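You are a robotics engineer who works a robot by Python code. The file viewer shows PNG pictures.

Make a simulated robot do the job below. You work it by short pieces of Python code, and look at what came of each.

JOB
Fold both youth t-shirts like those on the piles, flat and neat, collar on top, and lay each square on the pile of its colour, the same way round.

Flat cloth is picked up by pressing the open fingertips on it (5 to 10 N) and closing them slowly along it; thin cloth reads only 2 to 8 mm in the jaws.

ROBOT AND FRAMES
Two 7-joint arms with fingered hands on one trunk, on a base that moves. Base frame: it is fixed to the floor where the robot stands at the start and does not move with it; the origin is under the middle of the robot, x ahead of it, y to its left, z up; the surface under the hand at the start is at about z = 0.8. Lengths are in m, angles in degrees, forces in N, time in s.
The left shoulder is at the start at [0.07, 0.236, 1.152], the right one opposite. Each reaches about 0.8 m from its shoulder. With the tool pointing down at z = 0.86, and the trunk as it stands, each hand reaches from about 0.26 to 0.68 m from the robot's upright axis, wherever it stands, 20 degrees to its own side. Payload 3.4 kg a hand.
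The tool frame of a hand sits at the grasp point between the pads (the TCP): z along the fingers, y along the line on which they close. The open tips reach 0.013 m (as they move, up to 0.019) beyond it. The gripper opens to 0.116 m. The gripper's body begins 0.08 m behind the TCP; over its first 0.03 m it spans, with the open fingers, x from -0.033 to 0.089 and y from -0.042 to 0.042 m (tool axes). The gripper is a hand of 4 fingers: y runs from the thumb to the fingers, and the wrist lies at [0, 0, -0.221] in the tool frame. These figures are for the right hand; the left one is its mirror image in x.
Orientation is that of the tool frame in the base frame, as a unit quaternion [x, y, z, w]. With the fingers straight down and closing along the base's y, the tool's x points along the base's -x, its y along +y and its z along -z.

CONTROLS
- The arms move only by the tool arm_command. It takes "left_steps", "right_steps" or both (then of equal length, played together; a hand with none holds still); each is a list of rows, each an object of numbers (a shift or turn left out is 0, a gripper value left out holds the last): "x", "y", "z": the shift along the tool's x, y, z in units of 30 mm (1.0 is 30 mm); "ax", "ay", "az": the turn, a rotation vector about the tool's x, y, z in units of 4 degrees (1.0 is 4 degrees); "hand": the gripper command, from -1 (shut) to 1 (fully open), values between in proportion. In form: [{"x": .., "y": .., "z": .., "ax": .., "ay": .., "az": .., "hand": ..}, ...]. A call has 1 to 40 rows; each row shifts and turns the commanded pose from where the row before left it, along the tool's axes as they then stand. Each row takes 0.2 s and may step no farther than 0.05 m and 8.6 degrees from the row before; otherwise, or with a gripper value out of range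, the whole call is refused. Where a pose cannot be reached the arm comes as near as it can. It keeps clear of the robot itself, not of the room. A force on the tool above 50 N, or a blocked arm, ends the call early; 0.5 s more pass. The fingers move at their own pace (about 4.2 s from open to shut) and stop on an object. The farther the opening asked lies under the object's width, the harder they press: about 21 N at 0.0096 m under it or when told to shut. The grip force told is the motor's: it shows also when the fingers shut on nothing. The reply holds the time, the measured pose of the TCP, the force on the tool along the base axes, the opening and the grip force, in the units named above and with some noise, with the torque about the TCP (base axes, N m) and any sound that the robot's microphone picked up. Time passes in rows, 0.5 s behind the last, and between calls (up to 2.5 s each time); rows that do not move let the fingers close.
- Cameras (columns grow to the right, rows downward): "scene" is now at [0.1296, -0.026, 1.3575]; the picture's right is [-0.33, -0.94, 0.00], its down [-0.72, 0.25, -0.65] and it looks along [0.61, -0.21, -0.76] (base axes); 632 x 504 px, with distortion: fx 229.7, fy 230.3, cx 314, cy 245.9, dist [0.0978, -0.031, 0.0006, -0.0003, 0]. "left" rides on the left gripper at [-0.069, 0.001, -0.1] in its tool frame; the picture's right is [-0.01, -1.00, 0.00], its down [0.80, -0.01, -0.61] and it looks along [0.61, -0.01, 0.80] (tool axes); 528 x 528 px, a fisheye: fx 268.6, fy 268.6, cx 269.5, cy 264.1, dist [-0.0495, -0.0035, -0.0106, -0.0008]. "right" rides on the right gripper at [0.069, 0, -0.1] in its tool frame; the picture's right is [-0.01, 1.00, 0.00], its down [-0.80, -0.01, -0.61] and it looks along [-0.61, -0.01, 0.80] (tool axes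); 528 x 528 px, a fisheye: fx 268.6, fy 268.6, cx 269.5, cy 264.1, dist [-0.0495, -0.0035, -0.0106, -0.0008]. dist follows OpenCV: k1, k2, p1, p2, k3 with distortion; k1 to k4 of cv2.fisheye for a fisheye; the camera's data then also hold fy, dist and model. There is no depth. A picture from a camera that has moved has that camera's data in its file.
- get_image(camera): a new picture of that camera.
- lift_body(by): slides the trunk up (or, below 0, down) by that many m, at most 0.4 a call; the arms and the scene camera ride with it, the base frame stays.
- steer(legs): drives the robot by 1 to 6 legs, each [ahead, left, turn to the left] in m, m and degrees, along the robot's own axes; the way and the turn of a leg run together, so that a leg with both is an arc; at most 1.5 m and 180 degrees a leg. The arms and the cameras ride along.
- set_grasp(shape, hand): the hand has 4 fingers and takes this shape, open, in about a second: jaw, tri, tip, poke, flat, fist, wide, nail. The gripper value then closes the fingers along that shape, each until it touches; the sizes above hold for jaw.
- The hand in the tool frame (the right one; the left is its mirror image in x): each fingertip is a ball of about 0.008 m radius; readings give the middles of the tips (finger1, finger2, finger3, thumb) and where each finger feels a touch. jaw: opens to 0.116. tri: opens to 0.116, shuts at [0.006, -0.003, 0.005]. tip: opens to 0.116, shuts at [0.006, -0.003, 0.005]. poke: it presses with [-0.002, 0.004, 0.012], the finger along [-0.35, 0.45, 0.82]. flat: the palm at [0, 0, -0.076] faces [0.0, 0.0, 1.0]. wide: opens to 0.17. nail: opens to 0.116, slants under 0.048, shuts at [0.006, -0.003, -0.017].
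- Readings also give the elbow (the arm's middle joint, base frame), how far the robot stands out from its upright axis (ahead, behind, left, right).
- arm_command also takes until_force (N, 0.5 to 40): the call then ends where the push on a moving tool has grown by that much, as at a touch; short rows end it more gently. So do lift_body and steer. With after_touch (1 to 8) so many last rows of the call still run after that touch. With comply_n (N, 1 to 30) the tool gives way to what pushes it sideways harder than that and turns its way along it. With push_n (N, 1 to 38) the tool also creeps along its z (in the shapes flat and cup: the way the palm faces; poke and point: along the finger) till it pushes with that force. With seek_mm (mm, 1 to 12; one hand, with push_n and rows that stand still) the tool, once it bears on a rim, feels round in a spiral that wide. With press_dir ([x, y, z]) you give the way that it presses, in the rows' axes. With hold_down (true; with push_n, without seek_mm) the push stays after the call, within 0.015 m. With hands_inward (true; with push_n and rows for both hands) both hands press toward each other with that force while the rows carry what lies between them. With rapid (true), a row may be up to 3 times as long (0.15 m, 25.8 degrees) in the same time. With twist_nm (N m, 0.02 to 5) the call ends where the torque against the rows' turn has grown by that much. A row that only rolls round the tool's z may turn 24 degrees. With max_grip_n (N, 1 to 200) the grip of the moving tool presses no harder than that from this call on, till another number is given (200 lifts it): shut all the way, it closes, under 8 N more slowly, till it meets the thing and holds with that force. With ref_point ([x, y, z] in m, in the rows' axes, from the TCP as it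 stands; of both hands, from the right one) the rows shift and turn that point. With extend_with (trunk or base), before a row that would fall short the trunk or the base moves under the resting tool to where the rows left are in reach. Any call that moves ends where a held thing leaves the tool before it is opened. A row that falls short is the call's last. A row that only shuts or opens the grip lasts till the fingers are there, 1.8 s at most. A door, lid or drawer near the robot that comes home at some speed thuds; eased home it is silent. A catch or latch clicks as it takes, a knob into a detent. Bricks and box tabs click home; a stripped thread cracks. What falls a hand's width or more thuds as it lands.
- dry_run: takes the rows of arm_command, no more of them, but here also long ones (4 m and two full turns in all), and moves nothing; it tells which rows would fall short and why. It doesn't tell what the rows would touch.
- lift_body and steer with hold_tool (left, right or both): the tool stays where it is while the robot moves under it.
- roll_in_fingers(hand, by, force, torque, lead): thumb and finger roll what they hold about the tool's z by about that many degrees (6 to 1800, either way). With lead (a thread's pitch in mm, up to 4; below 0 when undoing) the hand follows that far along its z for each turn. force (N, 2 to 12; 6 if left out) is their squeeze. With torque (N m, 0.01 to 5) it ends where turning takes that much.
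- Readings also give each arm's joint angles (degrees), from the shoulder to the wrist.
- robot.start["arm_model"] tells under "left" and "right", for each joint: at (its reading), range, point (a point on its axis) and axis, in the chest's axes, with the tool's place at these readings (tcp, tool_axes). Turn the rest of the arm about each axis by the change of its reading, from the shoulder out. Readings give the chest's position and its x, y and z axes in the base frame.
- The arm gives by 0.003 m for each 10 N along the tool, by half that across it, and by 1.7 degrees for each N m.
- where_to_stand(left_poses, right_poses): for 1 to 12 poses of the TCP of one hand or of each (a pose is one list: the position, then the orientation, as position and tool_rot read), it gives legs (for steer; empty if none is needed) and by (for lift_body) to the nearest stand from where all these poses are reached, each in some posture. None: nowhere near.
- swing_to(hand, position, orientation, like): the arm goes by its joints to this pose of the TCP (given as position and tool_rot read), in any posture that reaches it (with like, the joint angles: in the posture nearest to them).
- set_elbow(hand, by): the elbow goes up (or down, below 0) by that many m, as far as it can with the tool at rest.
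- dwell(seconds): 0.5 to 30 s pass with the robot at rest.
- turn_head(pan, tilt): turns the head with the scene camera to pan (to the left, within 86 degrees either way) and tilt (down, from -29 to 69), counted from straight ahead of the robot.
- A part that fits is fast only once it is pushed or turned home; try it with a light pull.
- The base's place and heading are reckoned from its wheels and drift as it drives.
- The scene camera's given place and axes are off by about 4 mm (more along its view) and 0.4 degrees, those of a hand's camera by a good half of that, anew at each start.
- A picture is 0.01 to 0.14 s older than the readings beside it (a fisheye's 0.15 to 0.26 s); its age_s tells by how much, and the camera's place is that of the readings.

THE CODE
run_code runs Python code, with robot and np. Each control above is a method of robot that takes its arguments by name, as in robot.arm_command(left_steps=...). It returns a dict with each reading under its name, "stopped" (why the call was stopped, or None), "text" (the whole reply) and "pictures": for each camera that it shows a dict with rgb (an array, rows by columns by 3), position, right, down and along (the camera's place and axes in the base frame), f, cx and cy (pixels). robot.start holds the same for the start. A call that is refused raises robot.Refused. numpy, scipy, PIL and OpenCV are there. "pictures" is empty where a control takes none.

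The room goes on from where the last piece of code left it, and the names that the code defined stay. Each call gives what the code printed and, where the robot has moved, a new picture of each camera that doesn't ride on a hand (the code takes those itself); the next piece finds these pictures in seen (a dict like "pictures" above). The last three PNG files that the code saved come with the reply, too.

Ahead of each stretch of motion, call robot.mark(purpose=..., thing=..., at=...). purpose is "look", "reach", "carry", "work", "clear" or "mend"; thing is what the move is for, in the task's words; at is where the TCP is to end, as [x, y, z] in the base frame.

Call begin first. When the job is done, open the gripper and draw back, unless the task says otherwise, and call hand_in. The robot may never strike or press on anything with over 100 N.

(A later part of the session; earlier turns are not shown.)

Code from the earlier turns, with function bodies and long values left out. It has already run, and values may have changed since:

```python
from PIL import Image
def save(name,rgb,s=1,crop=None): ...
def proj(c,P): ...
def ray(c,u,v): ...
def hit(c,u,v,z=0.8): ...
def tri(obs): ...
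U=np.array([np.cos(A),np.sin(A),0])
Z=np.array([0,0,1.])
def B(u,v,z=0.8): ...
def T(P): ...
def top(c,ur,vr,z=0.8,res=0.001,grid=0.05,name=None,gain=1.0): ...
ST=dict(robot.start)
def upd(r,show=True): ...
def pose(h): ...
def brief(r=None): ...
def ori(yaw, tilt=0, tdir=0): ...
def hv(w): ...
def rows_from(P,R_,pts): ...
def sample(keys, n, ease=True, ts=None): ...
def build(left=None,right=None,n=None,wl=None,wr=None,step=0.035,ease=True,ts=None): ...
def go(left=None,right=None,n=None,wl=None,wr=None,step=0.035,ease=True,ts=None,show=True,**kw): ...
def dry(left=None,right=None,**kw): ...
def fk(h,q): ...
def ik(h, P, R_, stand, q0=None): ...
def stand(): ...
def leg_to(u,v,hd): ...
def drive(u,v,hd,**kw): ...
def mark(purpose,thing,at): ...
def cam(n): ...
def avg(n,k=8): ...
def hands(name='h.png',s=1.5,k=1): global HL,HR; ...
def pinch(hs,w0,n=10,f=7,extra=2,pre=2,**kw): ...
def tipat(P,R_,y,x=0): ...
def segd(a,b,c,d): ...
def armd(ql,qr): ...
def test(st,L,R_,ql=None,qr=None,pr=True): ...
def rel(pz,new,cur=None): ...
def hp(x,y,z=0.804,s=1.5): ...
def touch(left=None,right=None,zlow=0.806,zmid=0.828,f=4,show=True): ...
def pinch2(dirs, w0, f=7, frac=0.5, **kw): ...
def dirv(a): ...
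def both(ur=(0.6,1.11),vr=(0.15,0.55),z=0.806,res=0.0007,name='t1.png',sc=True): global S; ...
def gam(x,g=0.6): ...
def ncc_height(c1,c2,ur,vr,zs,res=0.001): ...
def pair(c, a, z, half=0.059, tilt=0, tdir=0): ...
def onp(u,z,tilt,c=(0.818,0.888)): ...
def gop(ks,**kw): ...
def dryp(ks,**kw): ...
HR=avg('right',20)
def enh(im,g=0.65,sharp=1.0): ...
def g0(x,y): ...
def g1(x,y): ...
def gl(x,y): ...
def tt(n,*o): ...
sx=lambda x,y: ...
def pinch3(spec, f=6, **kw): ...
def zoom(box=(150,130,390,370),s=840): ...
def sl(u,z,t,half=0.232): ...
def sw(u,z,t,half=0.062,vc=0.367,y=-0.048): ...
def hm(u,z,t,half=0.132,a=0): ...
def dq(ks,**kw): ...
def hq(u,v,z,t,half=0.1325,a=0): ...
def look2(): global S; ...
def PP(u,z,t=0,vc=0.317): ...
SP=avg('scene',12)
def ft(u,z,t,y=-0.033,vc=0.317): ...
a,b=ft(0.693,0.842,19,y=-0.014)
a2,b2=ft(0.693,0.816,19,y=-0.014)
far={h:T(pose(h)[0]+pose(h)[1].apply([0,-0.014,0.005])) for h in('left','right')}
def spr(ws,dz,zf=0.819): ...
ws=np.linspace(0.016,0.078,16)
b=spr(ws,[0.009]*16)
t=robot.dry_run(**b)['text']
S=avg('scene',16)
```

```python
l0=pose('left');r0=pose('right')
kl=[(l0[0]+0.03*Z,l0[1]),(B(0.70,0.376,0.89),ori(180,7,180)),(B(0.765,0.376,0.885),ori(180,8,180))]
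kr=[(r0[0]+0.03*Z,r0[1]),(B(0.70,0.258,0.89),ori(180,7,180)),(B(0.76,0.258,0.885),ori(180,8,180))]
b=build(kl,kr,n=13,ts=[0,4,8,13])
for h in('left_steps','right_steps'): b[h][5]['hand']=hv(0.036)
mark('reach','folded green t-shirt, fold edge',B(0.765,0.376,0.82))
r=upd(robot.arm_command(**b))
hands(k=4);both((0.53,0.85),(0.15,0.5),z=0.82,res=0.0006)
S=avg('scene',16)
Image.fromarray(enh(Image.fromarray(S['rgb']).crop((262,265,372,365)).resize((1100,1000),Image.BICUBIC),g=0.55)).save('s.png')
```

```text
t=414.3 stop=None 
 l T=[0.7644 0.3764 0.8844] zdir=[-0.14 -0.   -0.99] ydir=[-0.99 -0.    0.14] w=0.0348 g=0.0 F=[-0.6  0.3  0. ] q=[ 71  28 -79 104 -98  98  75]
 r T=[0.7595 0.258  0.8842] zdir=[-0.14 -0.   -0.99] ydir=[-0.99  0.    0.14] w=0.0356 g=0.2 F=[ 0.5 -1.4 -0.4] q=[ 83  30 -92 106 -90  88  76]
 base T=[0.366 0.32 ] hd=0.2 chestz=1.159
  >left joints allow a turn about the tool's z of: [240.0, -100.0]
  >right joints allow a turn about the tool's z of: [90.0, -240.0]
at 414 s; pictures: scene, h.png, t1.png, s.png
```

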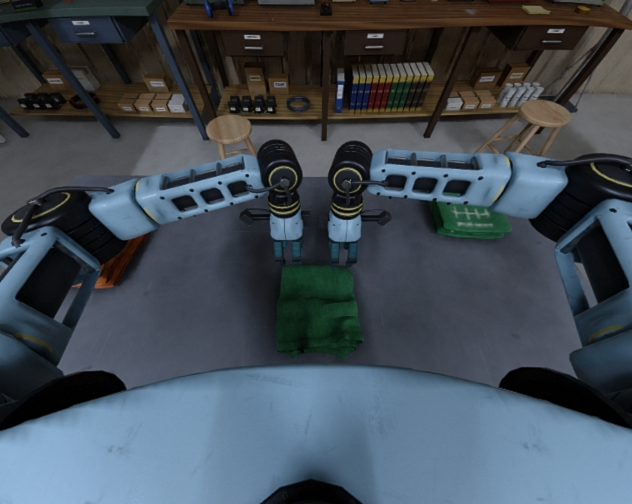

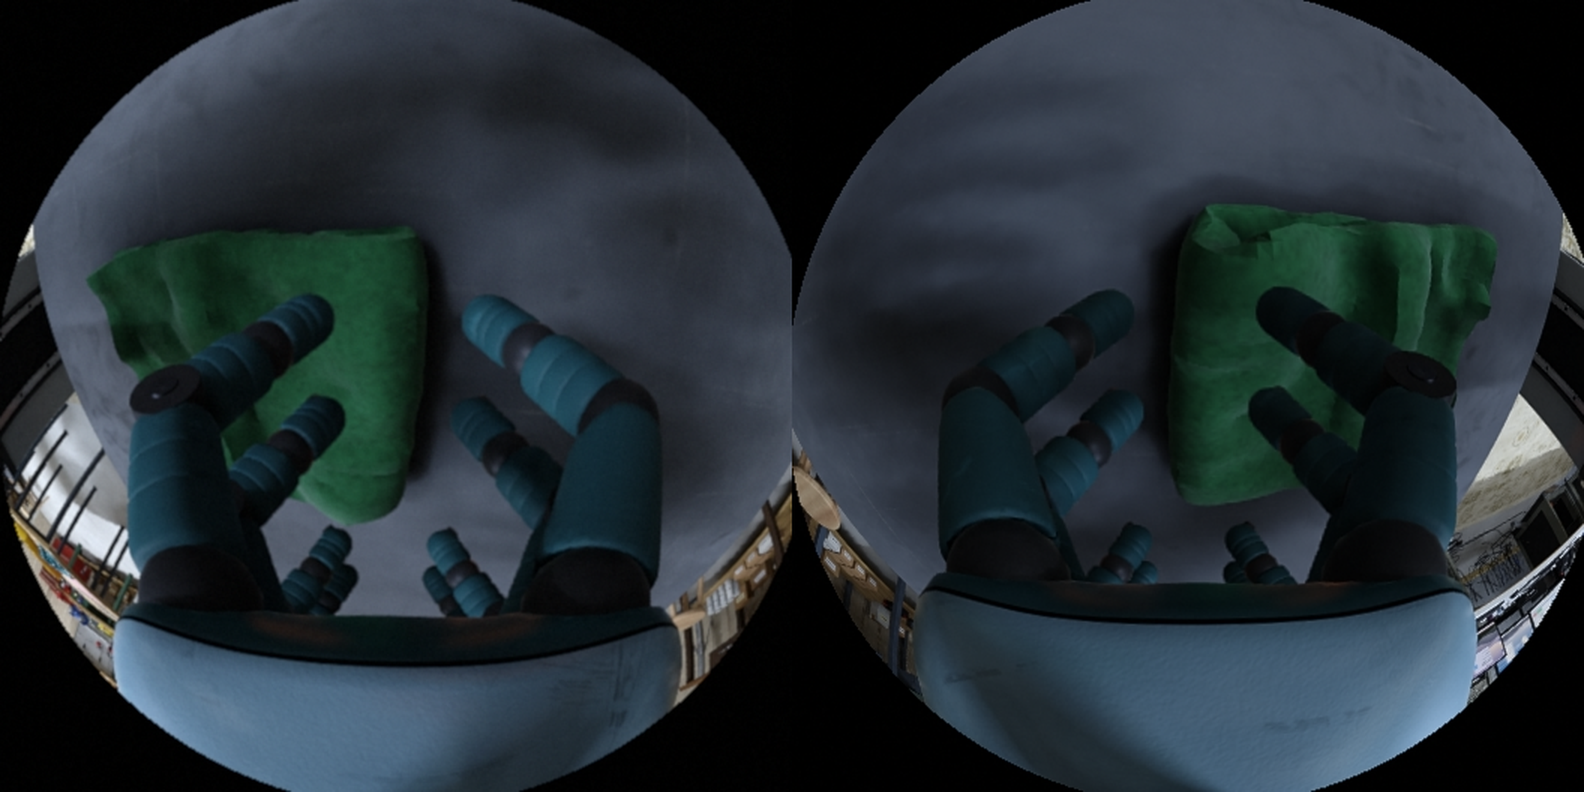

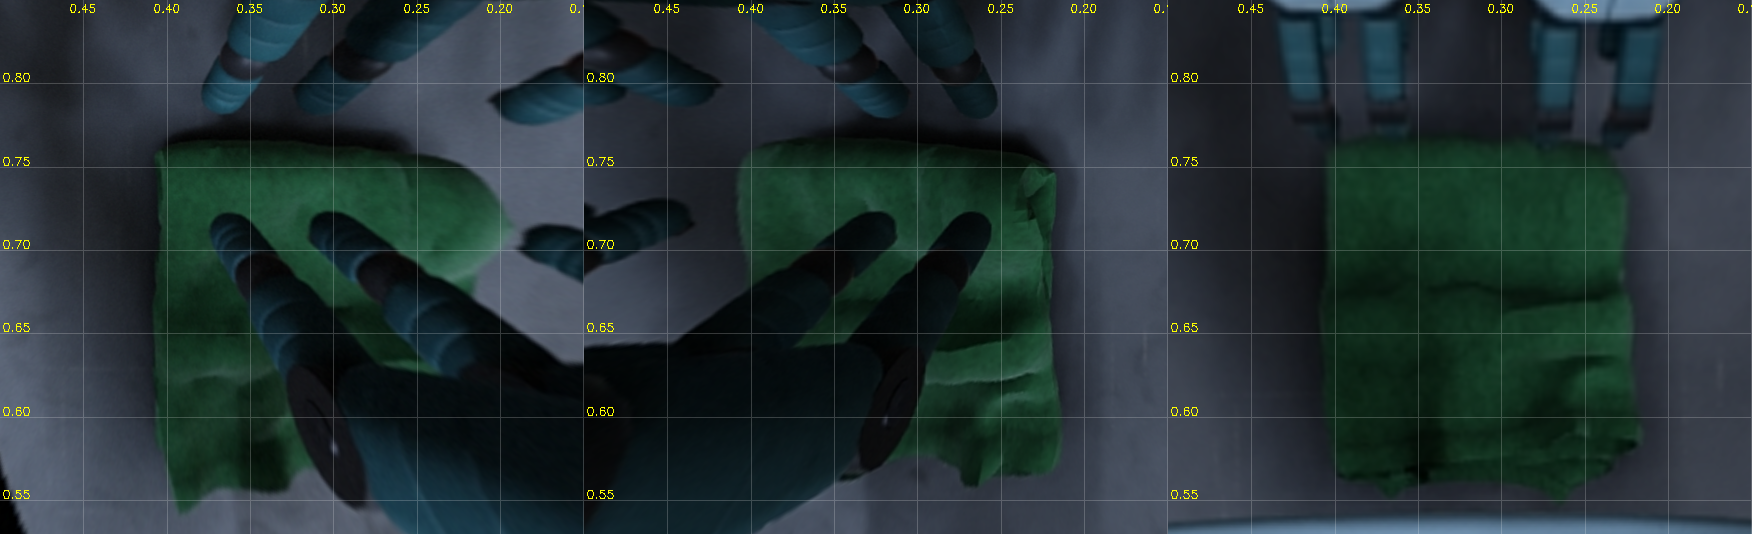

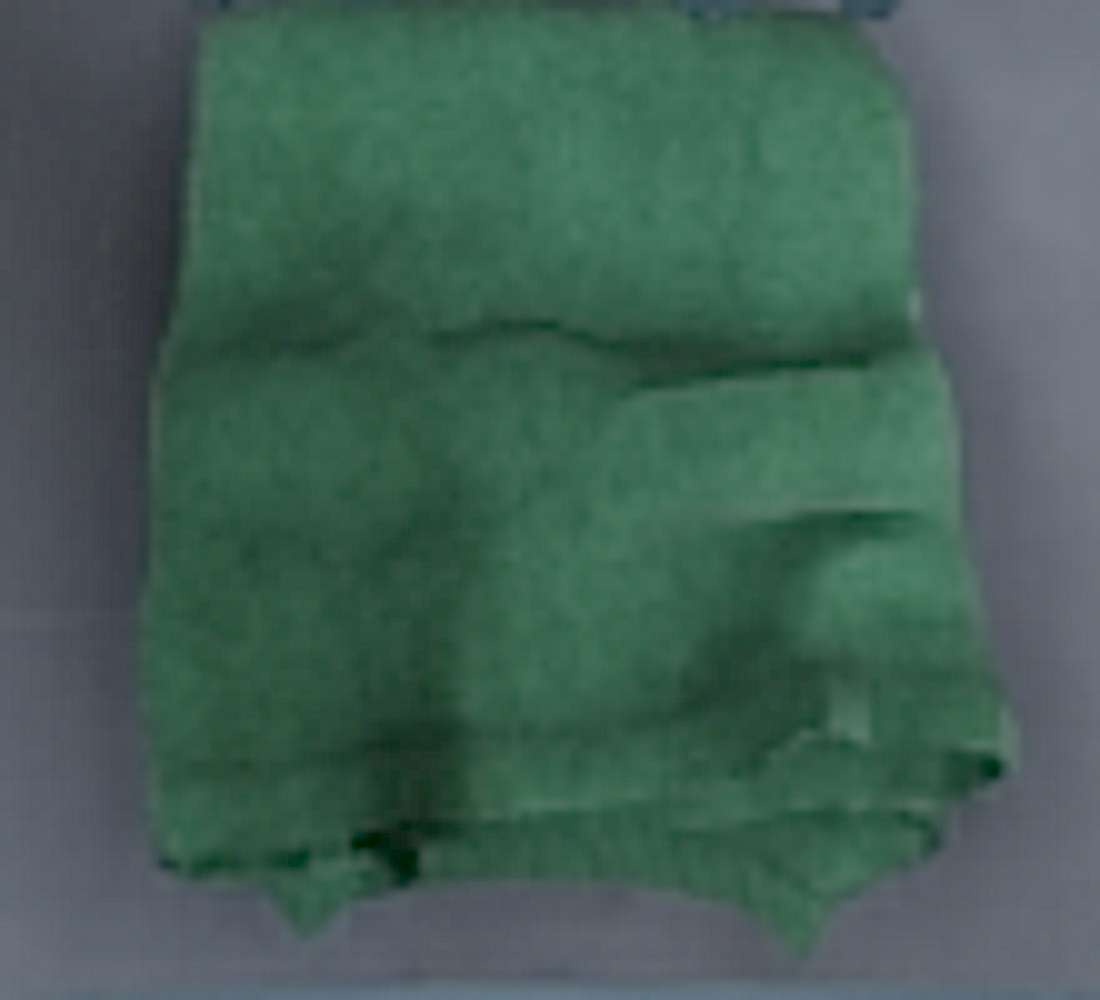

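```python
Ro=ori(180,8,180)
mark('reach','folded green t-shirt, fold edge',B(0.757,0.371,0.818))
r=touch(left=(B(0.757,0.371),Ro),right=(B(0.7515,0.253),Ro),zmid=0.845,zlow=0.808)
r=pinch2(dict(left=-U,right=-U),0.036,f=7,frac=0.5,max_grip_n=12)
print(ST['left_fingertips'],ST['right_fingertips'])
hands(k=3);zoom((100,100,440,440))
```

```text
t=418.0 stop=stopped in row 10 (left hand): the force on the tool changed by as much as was asked; the commanded pose now lies on the row's line, as far along as the tool got 
 l T=[0.7571 0.3712 0.8187] zdir=[-0.14 -0.   -0.99] ydir=[-0.99 -0.    0.14] w=0.0354 g=0.1 F=[0.  0.2 2.5] q=[  66   26  -84  101 -105   91   73]
 r T=[0.752  0.2532 0.8184] zdir=[-0.14 -0.   -0.99] ydir=[-0.99  0.    0.14] w=0.0362 g=0.1 F=[ 0.9 -1.   2.1] q=[ 78  30 -98 104 -96  81  75]
 base T=[0.366 0.32 ] hd=0.2 chestz=1.159
  >left joints allow a turn about the tool's z of: [240.0, -100.0]
  >right joints allow a turn about the tool's z of: [100.0, -240.0]
  >stopped in row 10 (left hand): the force on the tool changed by as much as was asked; the commanded pose now lies on the row's line, as far along as the tool got
t=419.6 stop=stopped in row 6 (right hand): the held thing left the tool; the commanded pose is now the measured one 
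 l T=[0.7557 0.371  0.8182] zdir=[-0.14 -0.   -0.99] ydir=[-0.99 -0.    0.14] w=0.0278 g=0.1 F=[1.1 0.9 4.1] q=[  66   26  -84  101 -105   91   73]
 r T=[0.7507 0.2535 0.8175] zdir=[-0.14 -0.   -0.99] ydir=[-0.99  0.    0.14] w=0.0281 g=0.0 F=[ 1.4 -0.8  5. ] q=[ 78  30 -98 104 -96  81  75]
 base T=[0.366 0.32 ] hd=0.2 chestz=1.159
  >right_touch: [-, -, [-0.0185, -0.024, 0.0136], -]
  >left joints allow a turn about the tool's z of: [240.0, -100.0]
  >right joints allow a turn about the tool's z of: [100.0, -240.0]
  >stopped in row 6 (right hand): the held thing left the tool; the commanded pose is now the measured one
[[-0.0188, 0.0227, 0.0044], [0.0196, 0.0219, 0.0044], [0.0187, -0.0229, 0.005], [-0.0186, -0.0222, 0.0058]] [[0.0198, 0.0235, 0.0044], [-0.019, 0.0227, 0.0053], [-0.0184, -0.0218, 0.0059], [0.0178, -0.0227, 0.0045]]
at 420 s; pictures: scene, h.png, a.png
```

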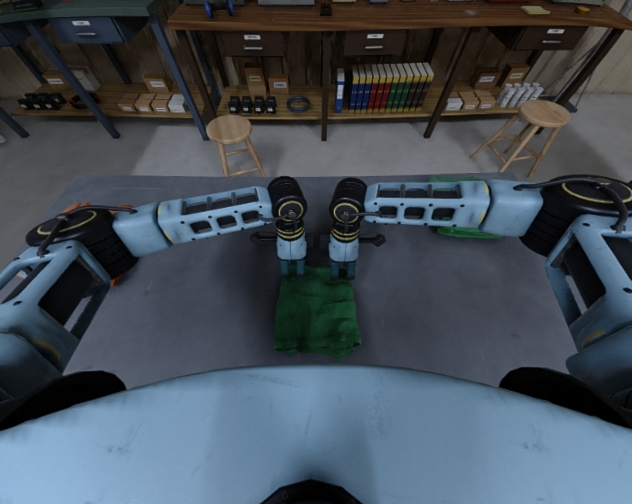

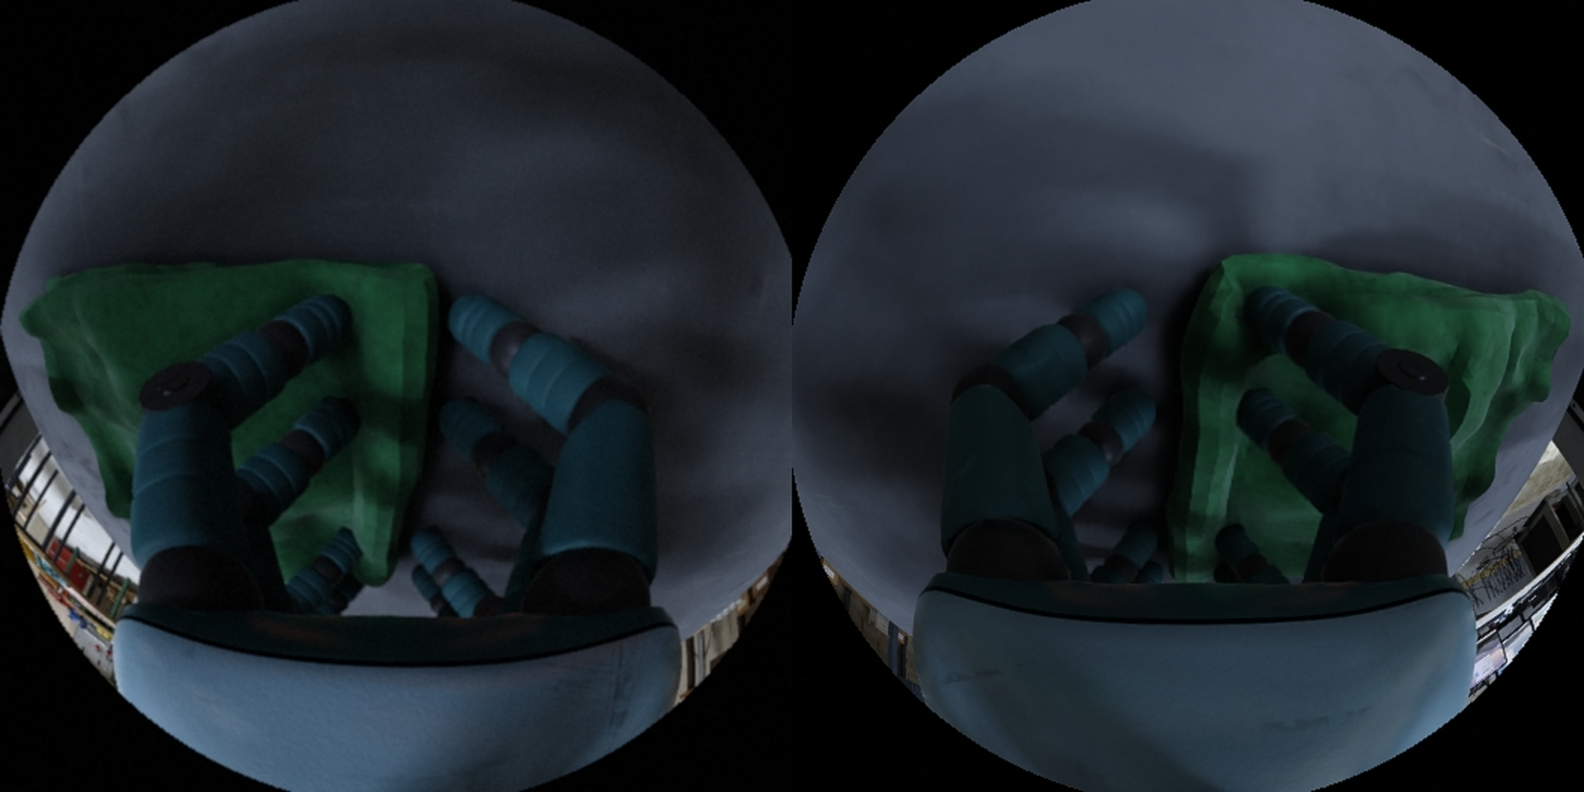

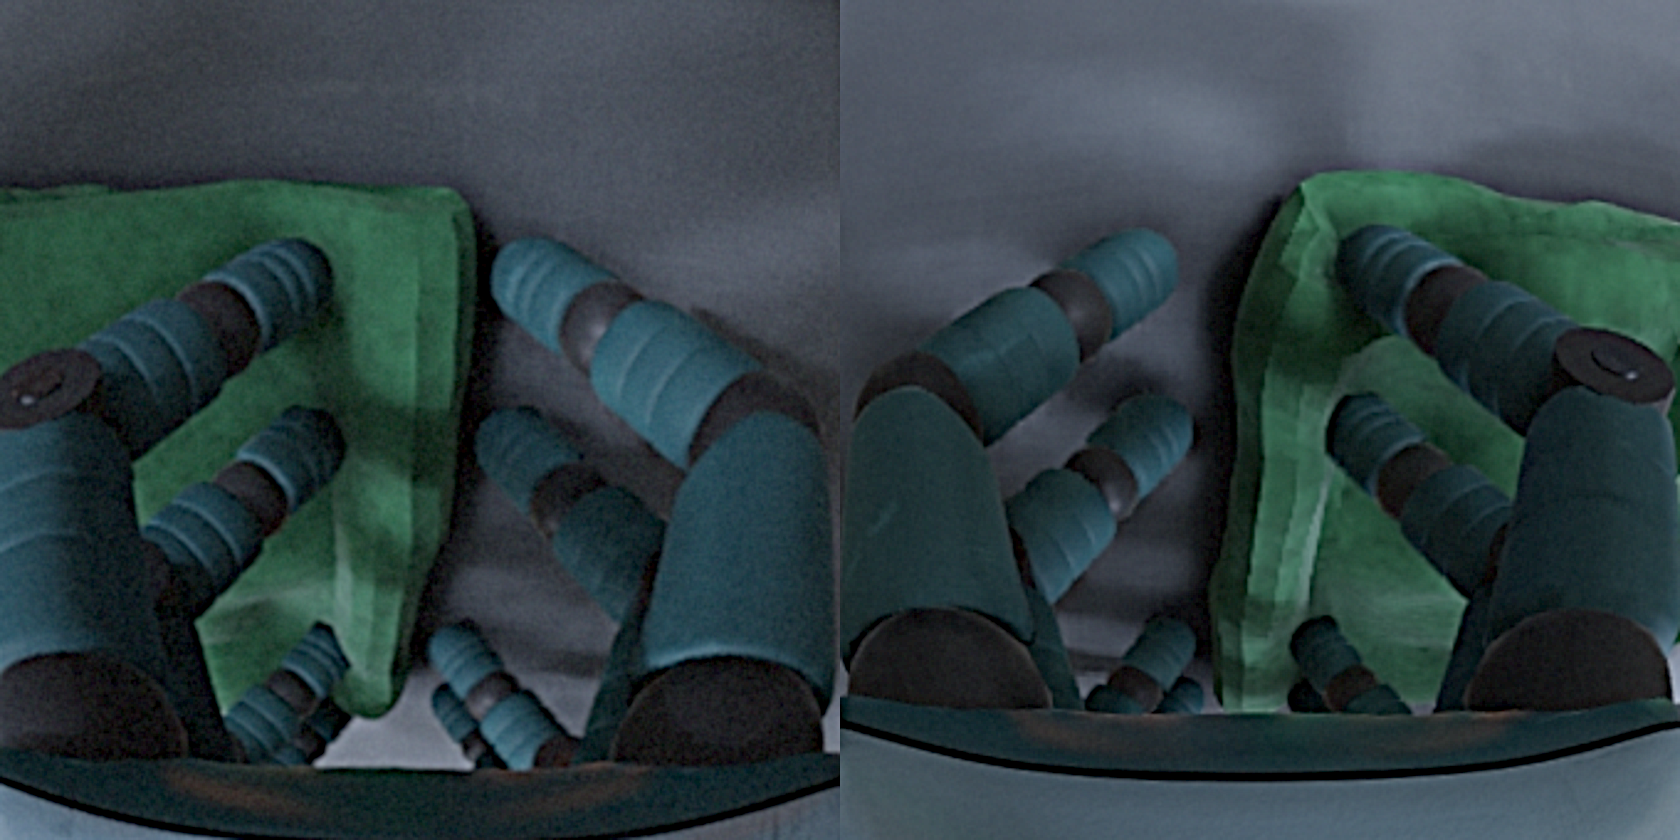

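```python
r=pinch2(dict(left=-U,right=-U),0.028,f=7,frac=0.5,max_grip_n=12)
print(ST['left_fingertips'],ST['right_fingertips'])
hands(k=3);zoom((100,100,440,440))
```

```text
t=423.8 stop=None 
 l T=[0.743  0.3706 0.818 ] zdir=[-0.14 -0.   -0.99] ydir=[-0.99 -0.    0.14] w=0.0138 g=12.1 F=[1.8 0.4 6.3] q=[  65   27  -84  104 -105   91   76]
 r T=[0.7373 0.254  0.8165] zdir=[-0.14  0.   -0.99] ydir=[-0.99  0.    0.14] w=0.0119 g=12.0 F=[ 1.6 -1.4  6.4] q=[ 78  31 -98 107 -97  81  77]
 base T=[0.366 0.32 ] hd=0.2 chestz=1.159
  >left_mean force: [1.74, -0.29, 6.0]
  >right_mean force: [0.78, -1.48, 5.89]
  >left joints allow a turn about the tool's z of: [250.0, -110.0]
  >right joints allow a turn about the tool's z of: [90.0, -250.0]
[[-0.0189, 0.0081, 0.0024], [0.0191, 0.0089, 0.0018], [0.0194, -0.0103, 0.003], [-0.0181, -0.0119, 0.0033]] [[0.0185, 0.0065, 0.0018], [-0.0192, 0.0094, 0.0015], [-0.0187, -0.0099, 0.0032], [0.0183, -0.0107, 0.0033]]
at 424 s; pictures: scene, h.png, a.png
```

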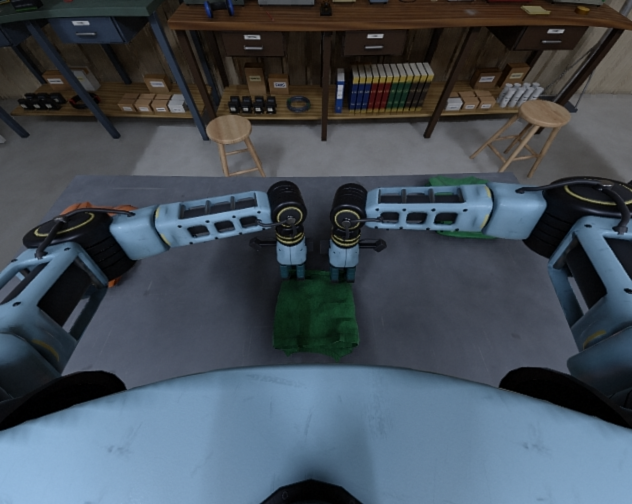

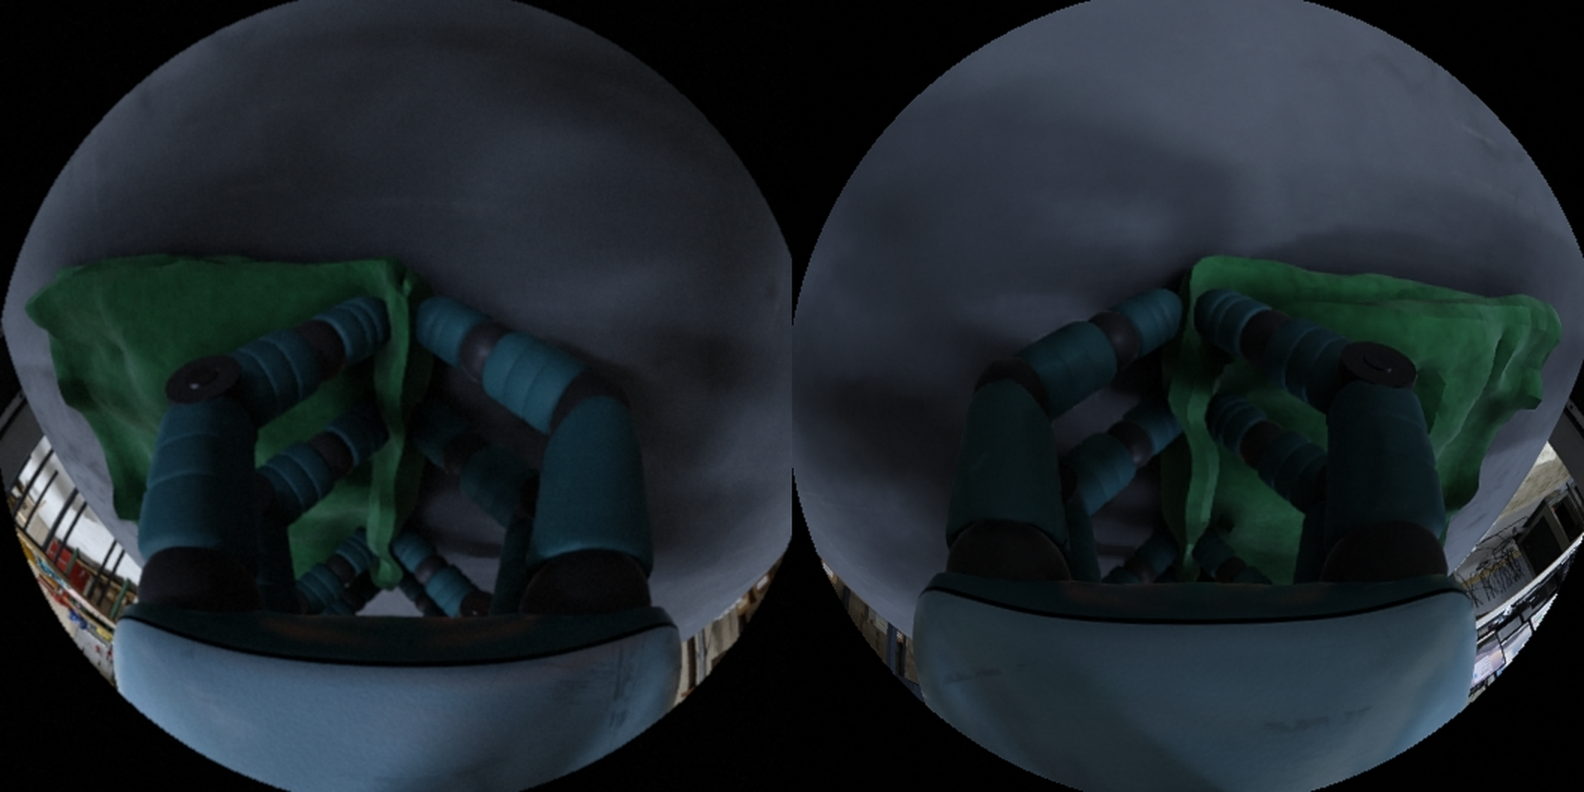

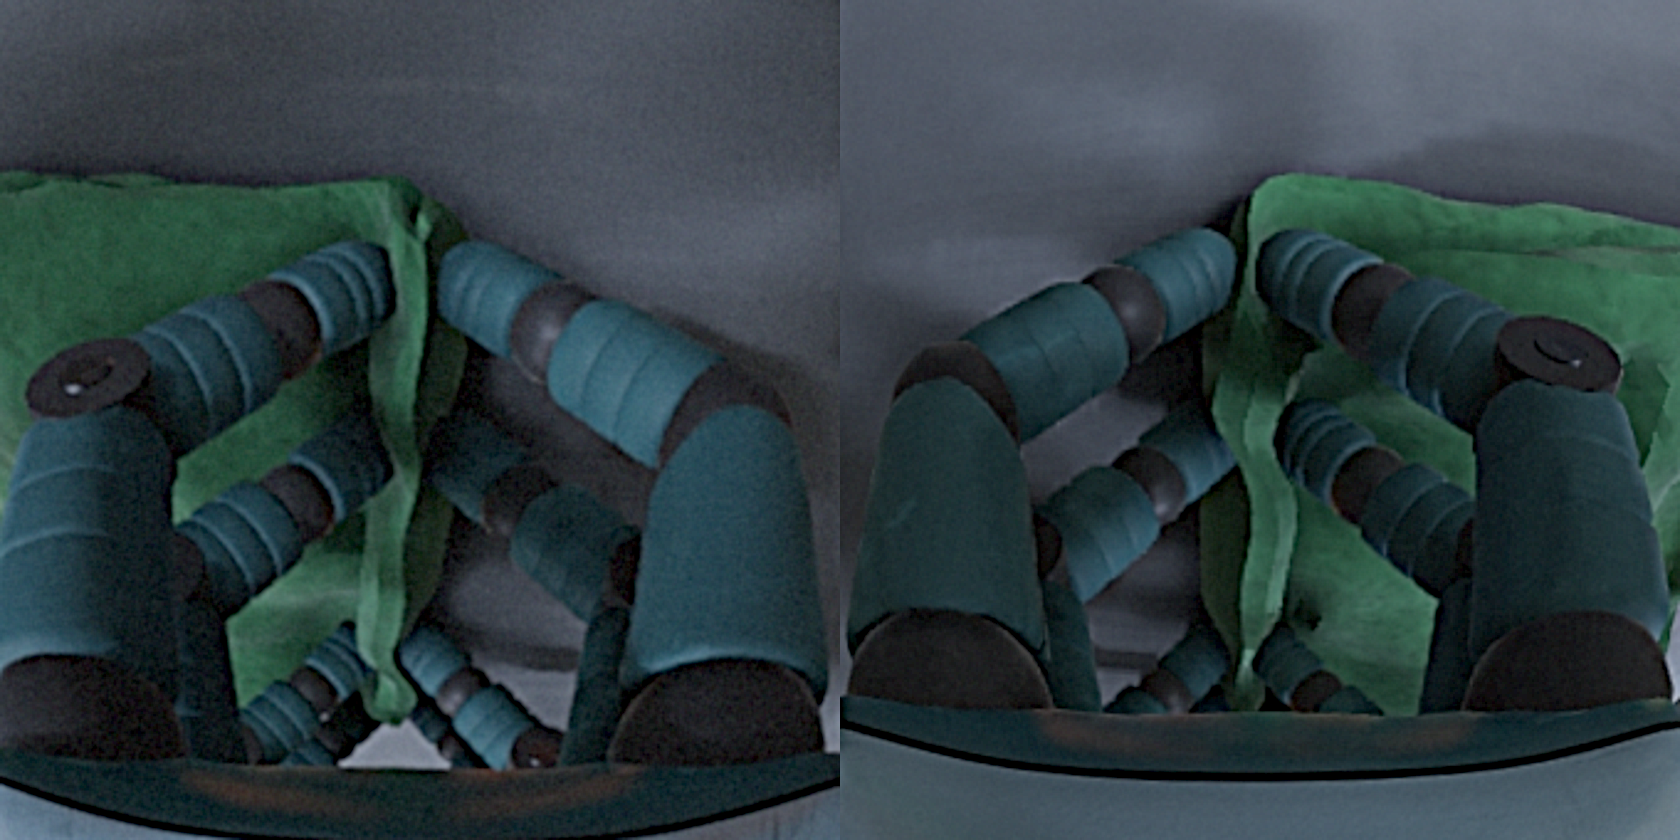

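```python
def pk(u,z,t,a=-2.8,v=0.3123): return pair((u,v),a,z,half=0.0585,tilt=t)
ks=[pk(0.732,0.88,-6),pk(0.735,0.97,0),pk(0.775,1.045,6,a=0),pk(0.82,1.07,12,a=3)]
if dq(ks,step=0.022):
    mark('carry','folded green t-shirt',B(0.88,-0.07,0.865))
    gop(ks,step=0.022)
    hands(k=3)
    S=avg('scene',8);Image.fromarray(gam(Image.fromarray(S['rgb']).crop((240,120,390,320)).resize((750,1000),Image.BICUBIC))).save('a.png')
    a=top(SP,(0.80,1.10),(-0.28,0.02),z=0.828,res=0.0005,grid=0.02);b=top(S,(0.80,1.10),(-0.28,0.02),z=0.828,res=0.0005,grid=0.02)
    Image.fromarray(enh(np.hstack([a,b]))).save('t1.png')
```

```text
every row is in reach

t=428.0 stop=None 
 l T=[0.8162 0.3703 1.0675] zdir=[ 0.2   0.01 -0.98] ydir=[-0.98 -0.05 -0.2 ] w=0.0132 g=12.0 F=[ 0.2 -1.  -0.7] q=[103  26 -81 104 -87 100  80]
 r T=[0.823  0.2536 1.068 ] zdir=[ 0.2   0.01 -0.98] ydir=[-0.98 -0.05 -0.2 ] w=0.0097 g=12.3 F=[0. 0. 1.] q=[102  31 -81 105 -87  98  72]
 base T=[0.366 0.32 ] hd=0.2 chestz=1.159
  >left joints allow a turn about the tool's z of: [250.0, -90.0]
  >right joints allow a turn about the tool's z of: [100.0, -240.0]
at 429 s; pictures: scene, h.png, a.png, t1.png
```

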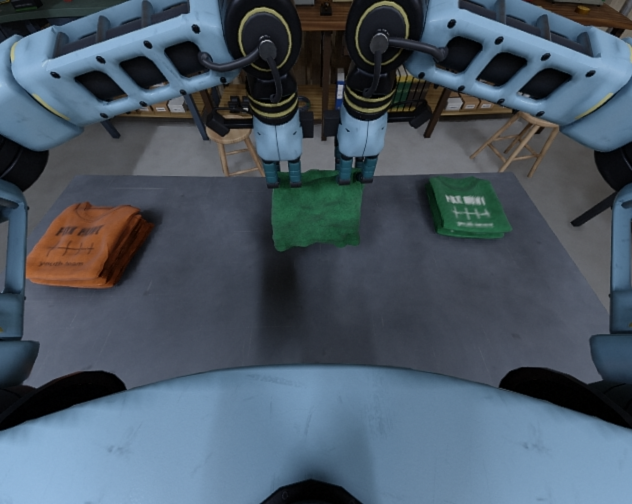

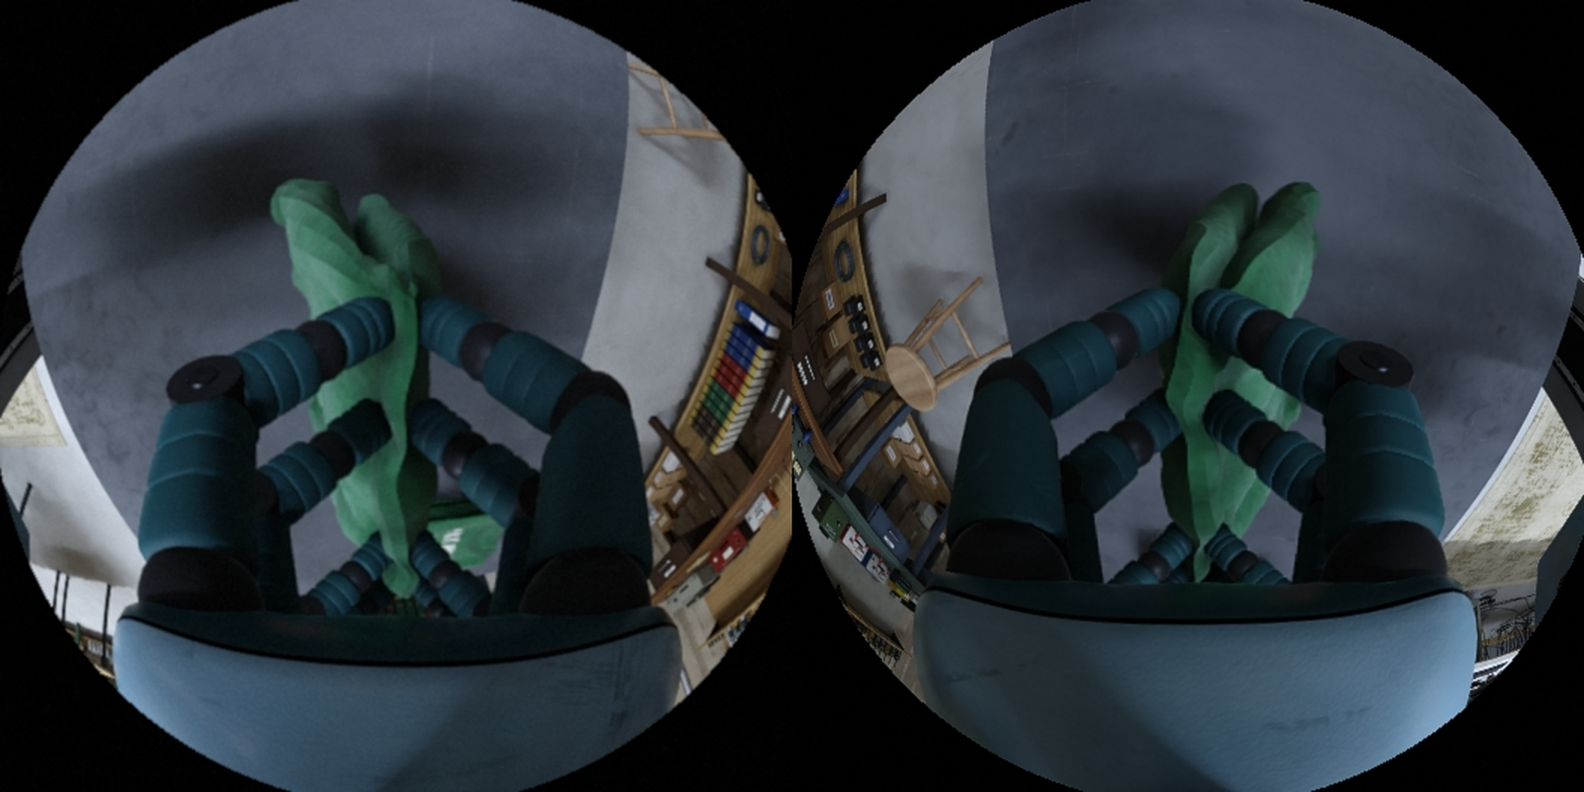

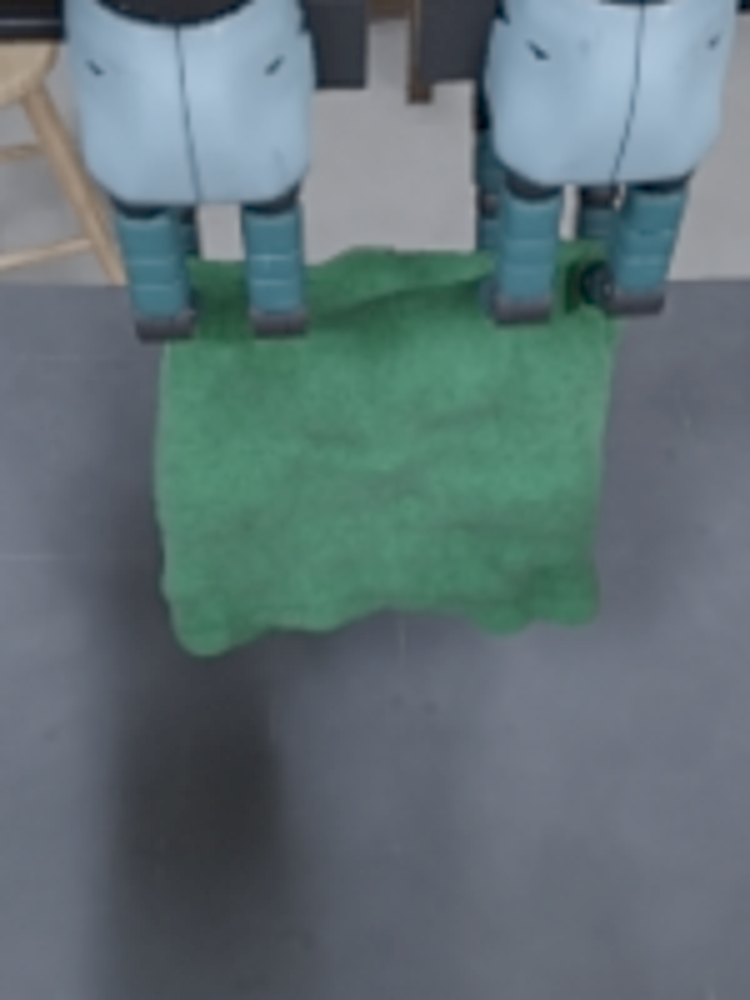

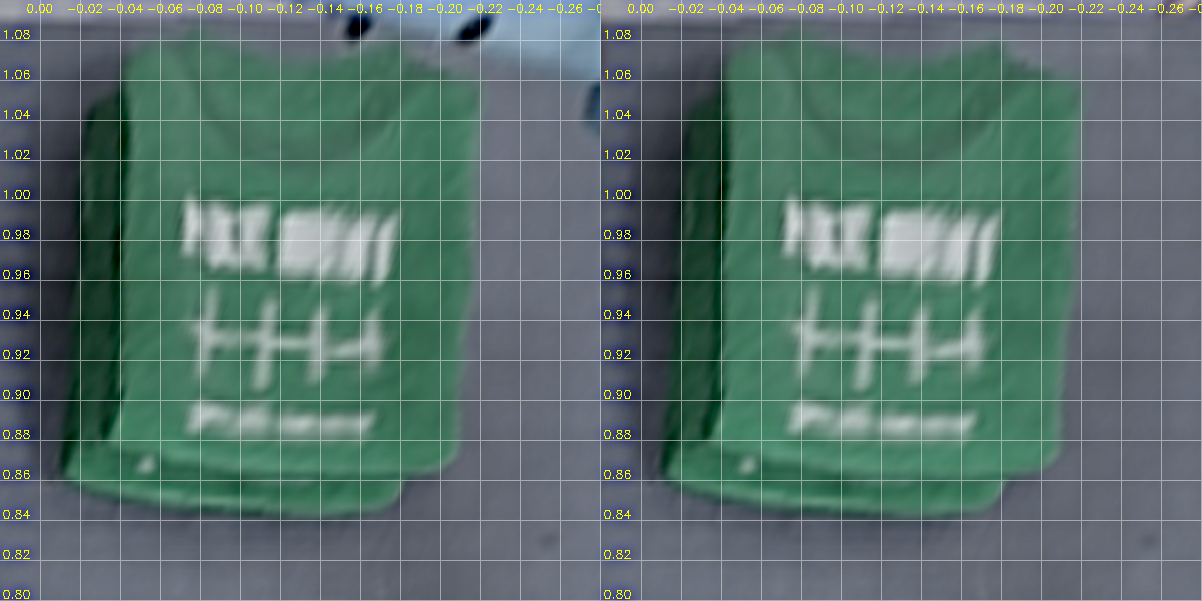

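```python
AP=-3.5;c=(0.97,-0.126)
new=(0.40,0.015,-12,stand()[3])
seq=[onp(1.0,1.07,20,c),onp(1.11,1.055,31,c),onp(1.06,1.017,30,c),onp(0.955,0.957,30,c),onp(0.88,0.864,32,c),onp(0.83,0.88,32,c)]
res=test(new,[s[0] for s in seq],[s[1] for s in seq]);print(res)
if res[0]<1:
    drive(*new[:3])
    hands(k=4);both((0.78,1.13),(-0.30,0.04),z=0.832,res=0.0006)
```

```text
[103.  10. -88.  63. -98.  90.  61.] 0.0 [101.  17. -86.  64. -96.  86.  39.] 0.0 0.118
[  99.   -8.  -92.   22. -103.   73.   40.] 0.0 [ 98. -10. -88.  11. -97.  68.  14.] 3.2 0.118
[  98.    8.  -95.   58. -107.   76.   61.] 0.0 [  96.   13.  -92.   57. -103.   69.   38.] 0.0 0.118
[  96.   19.  -99.   92. -115.   79.   85.] 0.0 [  93.   32.  -96.   96. -114.   70.   61.] 0.0 0.118
[  87.   19. -106.  105. -130.   80.  104.] 0.0 [  84.   39. -103.  114. -134.   67.   78.] 0.0 0.118
[  88.   18. -105.  115. -129.   87.  111.] 0.0 [  85.   44. -103.  126. -136.   73.   83.] 0.0 0.118
(np.float64(3.2), np.float64(0.118), 11)
at 429 s; pictures: none, as the robot has not moved
```

```python
new=(0.414,0.012,-11,stand()[3])
seq=[onp(1.0,1.07,20,c),onp(1.11,1.055,35,c),onp(1.06,1.017,32,c),onp(0.955,0.957,30,c),onp(0.88,0.864,32,c),onp(0.83,0.88,32,c)]
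res=test(new,[s[0] for s in seq],[s[1] for s in seq]);print(res)
if res[0]<1:
    drive(*new[:3])
    hands(k=4);both((0.78,1.13),(-0.30,0.04),z=0.832,res=0.0006)
```

```text
[103.  11. -87.  67. -98.  91.  63.] 0.0 [101.  21. -85.  71. -96.  87.  43.] 0.0 0.118
[ 100.    2.  -93.   44. -108.   73.   53.] 0.0 [  97.    9.  -88.   47. -105.   67.   33.] 0.0 0.118
[  98.   10.  -95.   65. -110.   76.   65.] 0.0 [  96.   20.  -91.   69. -107.   70.   45.] 0.0 0.118
[  96.   19.  -98.   94. -115.   80.   87.] 0.0 [  92.   35.  -94.  101. -116.   72.   64.] 0.0 0.118
[  87.   18. -107.  107. -130.   81.  105.] 0.0 [  82.   42. -102.  118. -136.   70.   80.] 0.0 0.118
[  88.   17. -106.  116. -129.   88.  112.] 0.0 [  83.   47. -102.  130. -137.   75.   85.] 0.0 0.118
(np.float64(0.0), np.float64(0.118), 44)
t=432.1 stop=None 
 l T=[ 0.8665 -0.0257  1.0675] zdir=[ 0.2  -0.03 -0.98] ydir=[-0.97  0.14 -0.21] w=0.0130 g=11.9 F=[-0.2 -0.9  0. ] q=[103  26 -81 104 -88 100  80]
 r T=[ 0.8512 -0.1412  1.0675] zdir=[ 0.2  -0.03 -0.98] ydir=[-0.97  0.14 -0.21] w=0.0097 g=11.7 F=[ 0.9 -0.6  0.4] q=[102  31 -81 105 -87  98  72]
 base T=[0.416 0.014] hd=-10.8 chestz=1.159
at 433 s; pictures: scene, h.png, t1.png
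```

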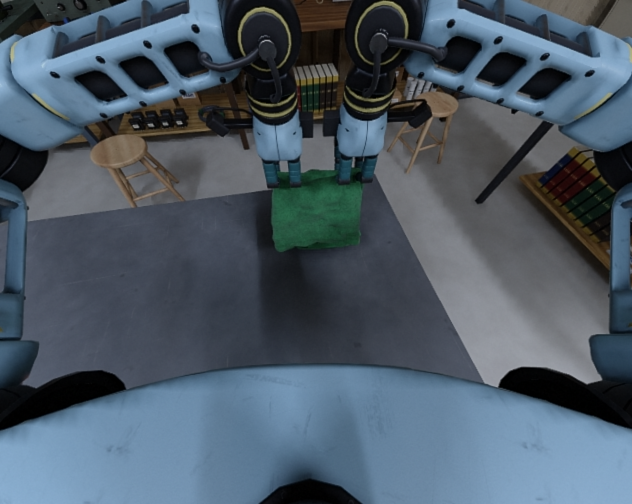

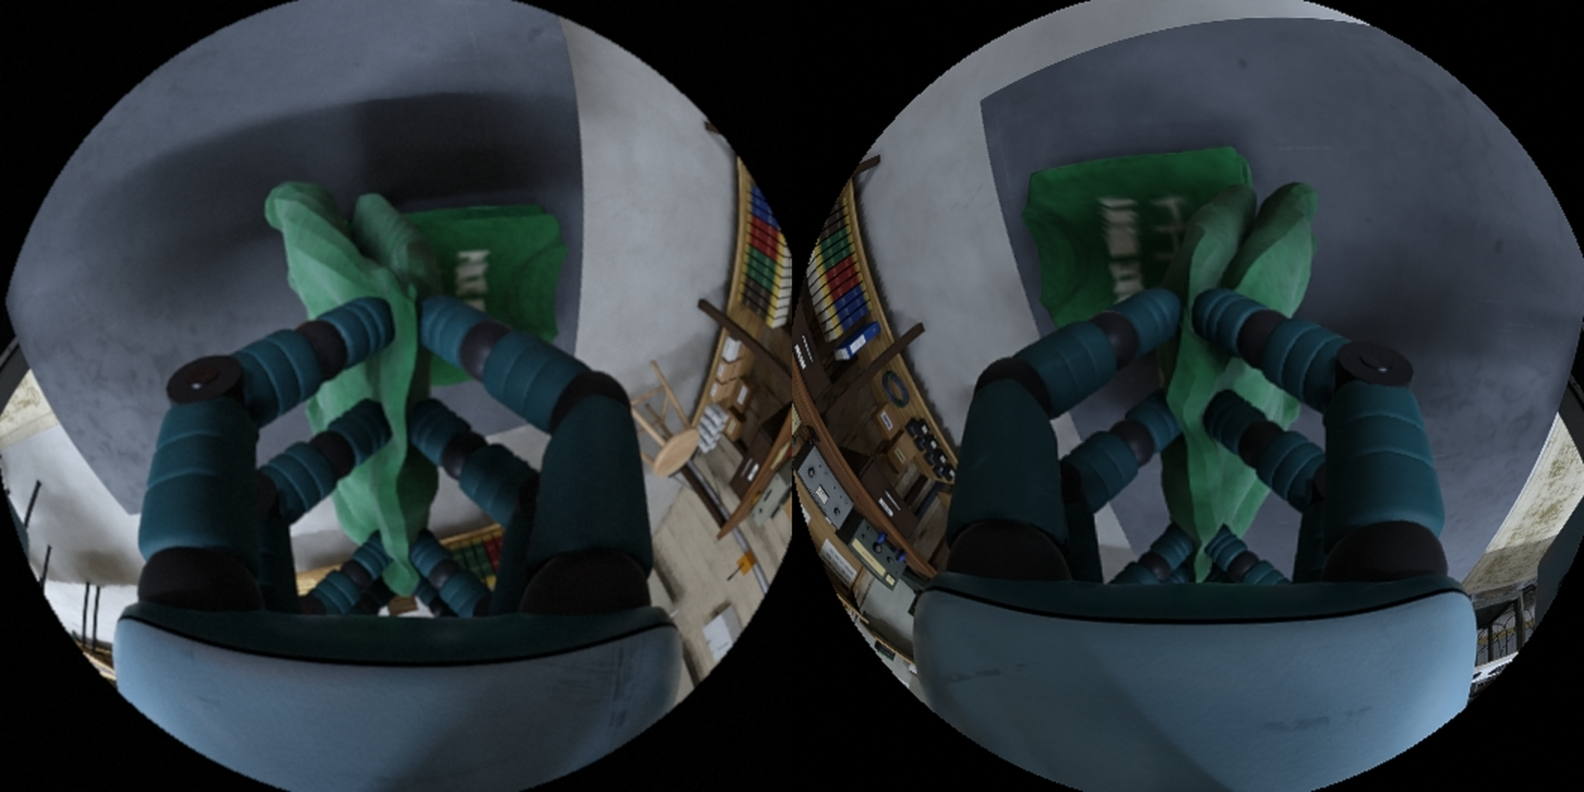

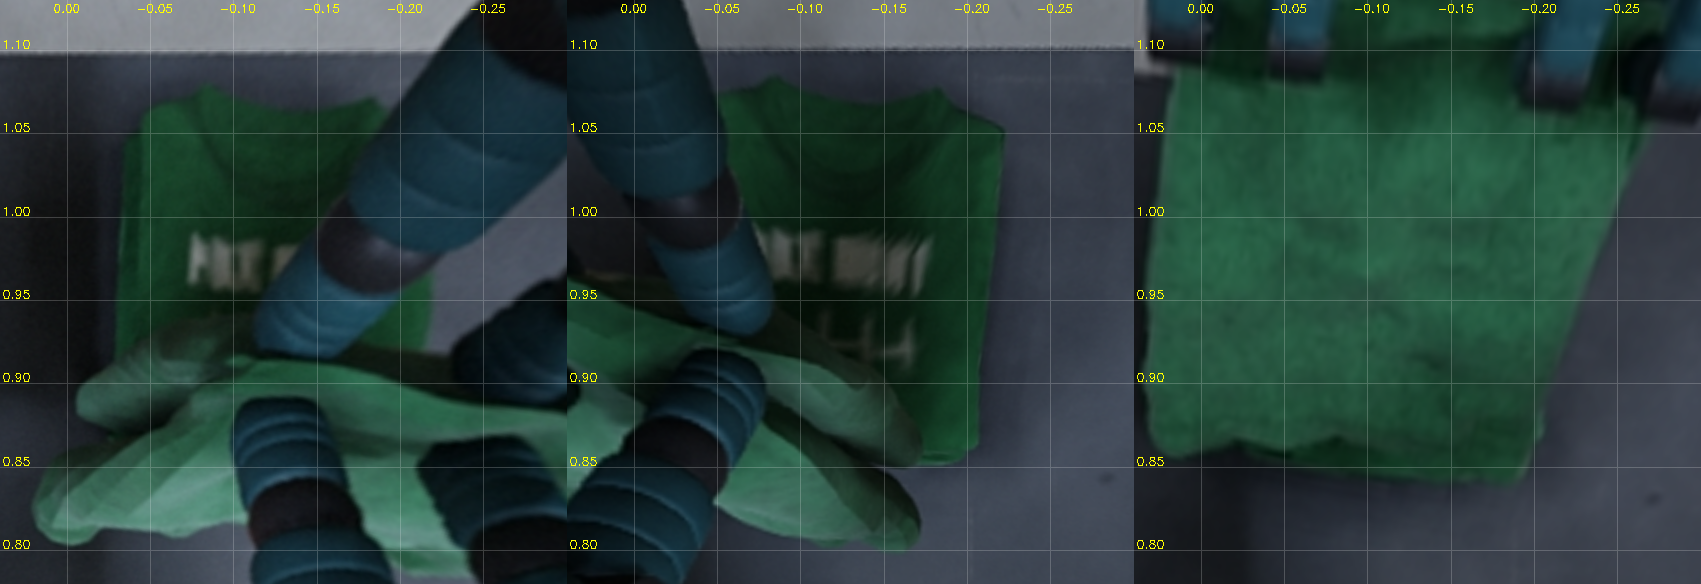

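```python
S=avg('scene',12);hands(k=8)
Image.fromarray(enh(Image.fromarray(S['rgb']).crop((255,160,385,270)).resize((1170,990),Image.BICUBIC))).save('s.png')
a=Image.fromarray(HL['rgb']).crop((160,100,320,260)).resize((800,800),Image.BICUBIC)
b=Image.fromarray(HR['rgb']).crop((230,100,390,260)).resize((800,800),Image.BICUBIC)
Image.fromarray(enh(np.hstack([a,b]))).save('a.png')
for nm,o in dict(Ln=[(HL,567/1.5,246/1.5),(HR,1040/1.5-528,300/1.5)],Rn=[(HL,557/1.5,337/1.5),(HR,1022/1.5-528,214/1.5)]).items():
    X,e=tri(o);print(nm,T(X).round(3),e)
for z in(0.88,0.90,0.92): print(z,hp(295,181,z),hp(372,194,z),hp(1303,183,z),hp(1243,184,z),T(hit(S,274,243,z)).round(3),T(hit(S,359,242,z)).round(3))
print(ncc_height(HL,HR,(0.955,1.0),(-0.115,-0.065),np.arange(0.82,0.85,0.005)) if False else '')
print(ncc_height(SP,HR,(0.93,1.02),(-0.2,-0.1),np.arange(0.82,0.85,0.005)))
```

```text
Ln [ 1.085 -0.083  0.826] [array([1.2, 0.3]), array([ 1.1, -0.3])]
Rn [ 1.068 -0.183  0.84 ] [array([0.4, 0.1]), array([ 0.5, -0.1])]
0.88 [0.8368 0.0235 0.88  ] [0.8874 0.0014 0.88  ] [ 0.8111 -0.1761  0.88  ] [ 0.8529 -0.1772  0.88  ] [0.854 0.028 0.88 ] [ 0.817 -0.176  0.88 ]
0.9 [0.8381 0.0251 0.9   ] [0.8852 0.0045 0.9   ] [ 0.8117 -0.1782  0.9   ] [ 0.8507 -0.1792  0.9   ] [0.84  0.026 0.9  ] [ 0.805 -0.169  0.9  ]
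0.92 [0.8395 0.0266 0.92  ] [0.883  0.0076 0.92  ] [ 0.8124 -0.1802  0.92  ] [ 0.8484 -0.1812  0.92  ] [0.827 0.024 0.92 ] [ 0.794 -0.162  0.92 ]

[(np.float64(0.82), 0.97, -7, 8), (np.float64(0.825), 0.97, -5, 3), (np.float64(0.83), 0.97, -3, -2), (np.float64(0.835), 0.97, 0, -8), (np.float64(0.84), 0.97, 2, -13), (np.float64(0.845), 0.83, 4, -15), (np.float64(0.85), 0.52, 7, -15)]
at 433 s; pictures: h.png, s.png, a.png
```

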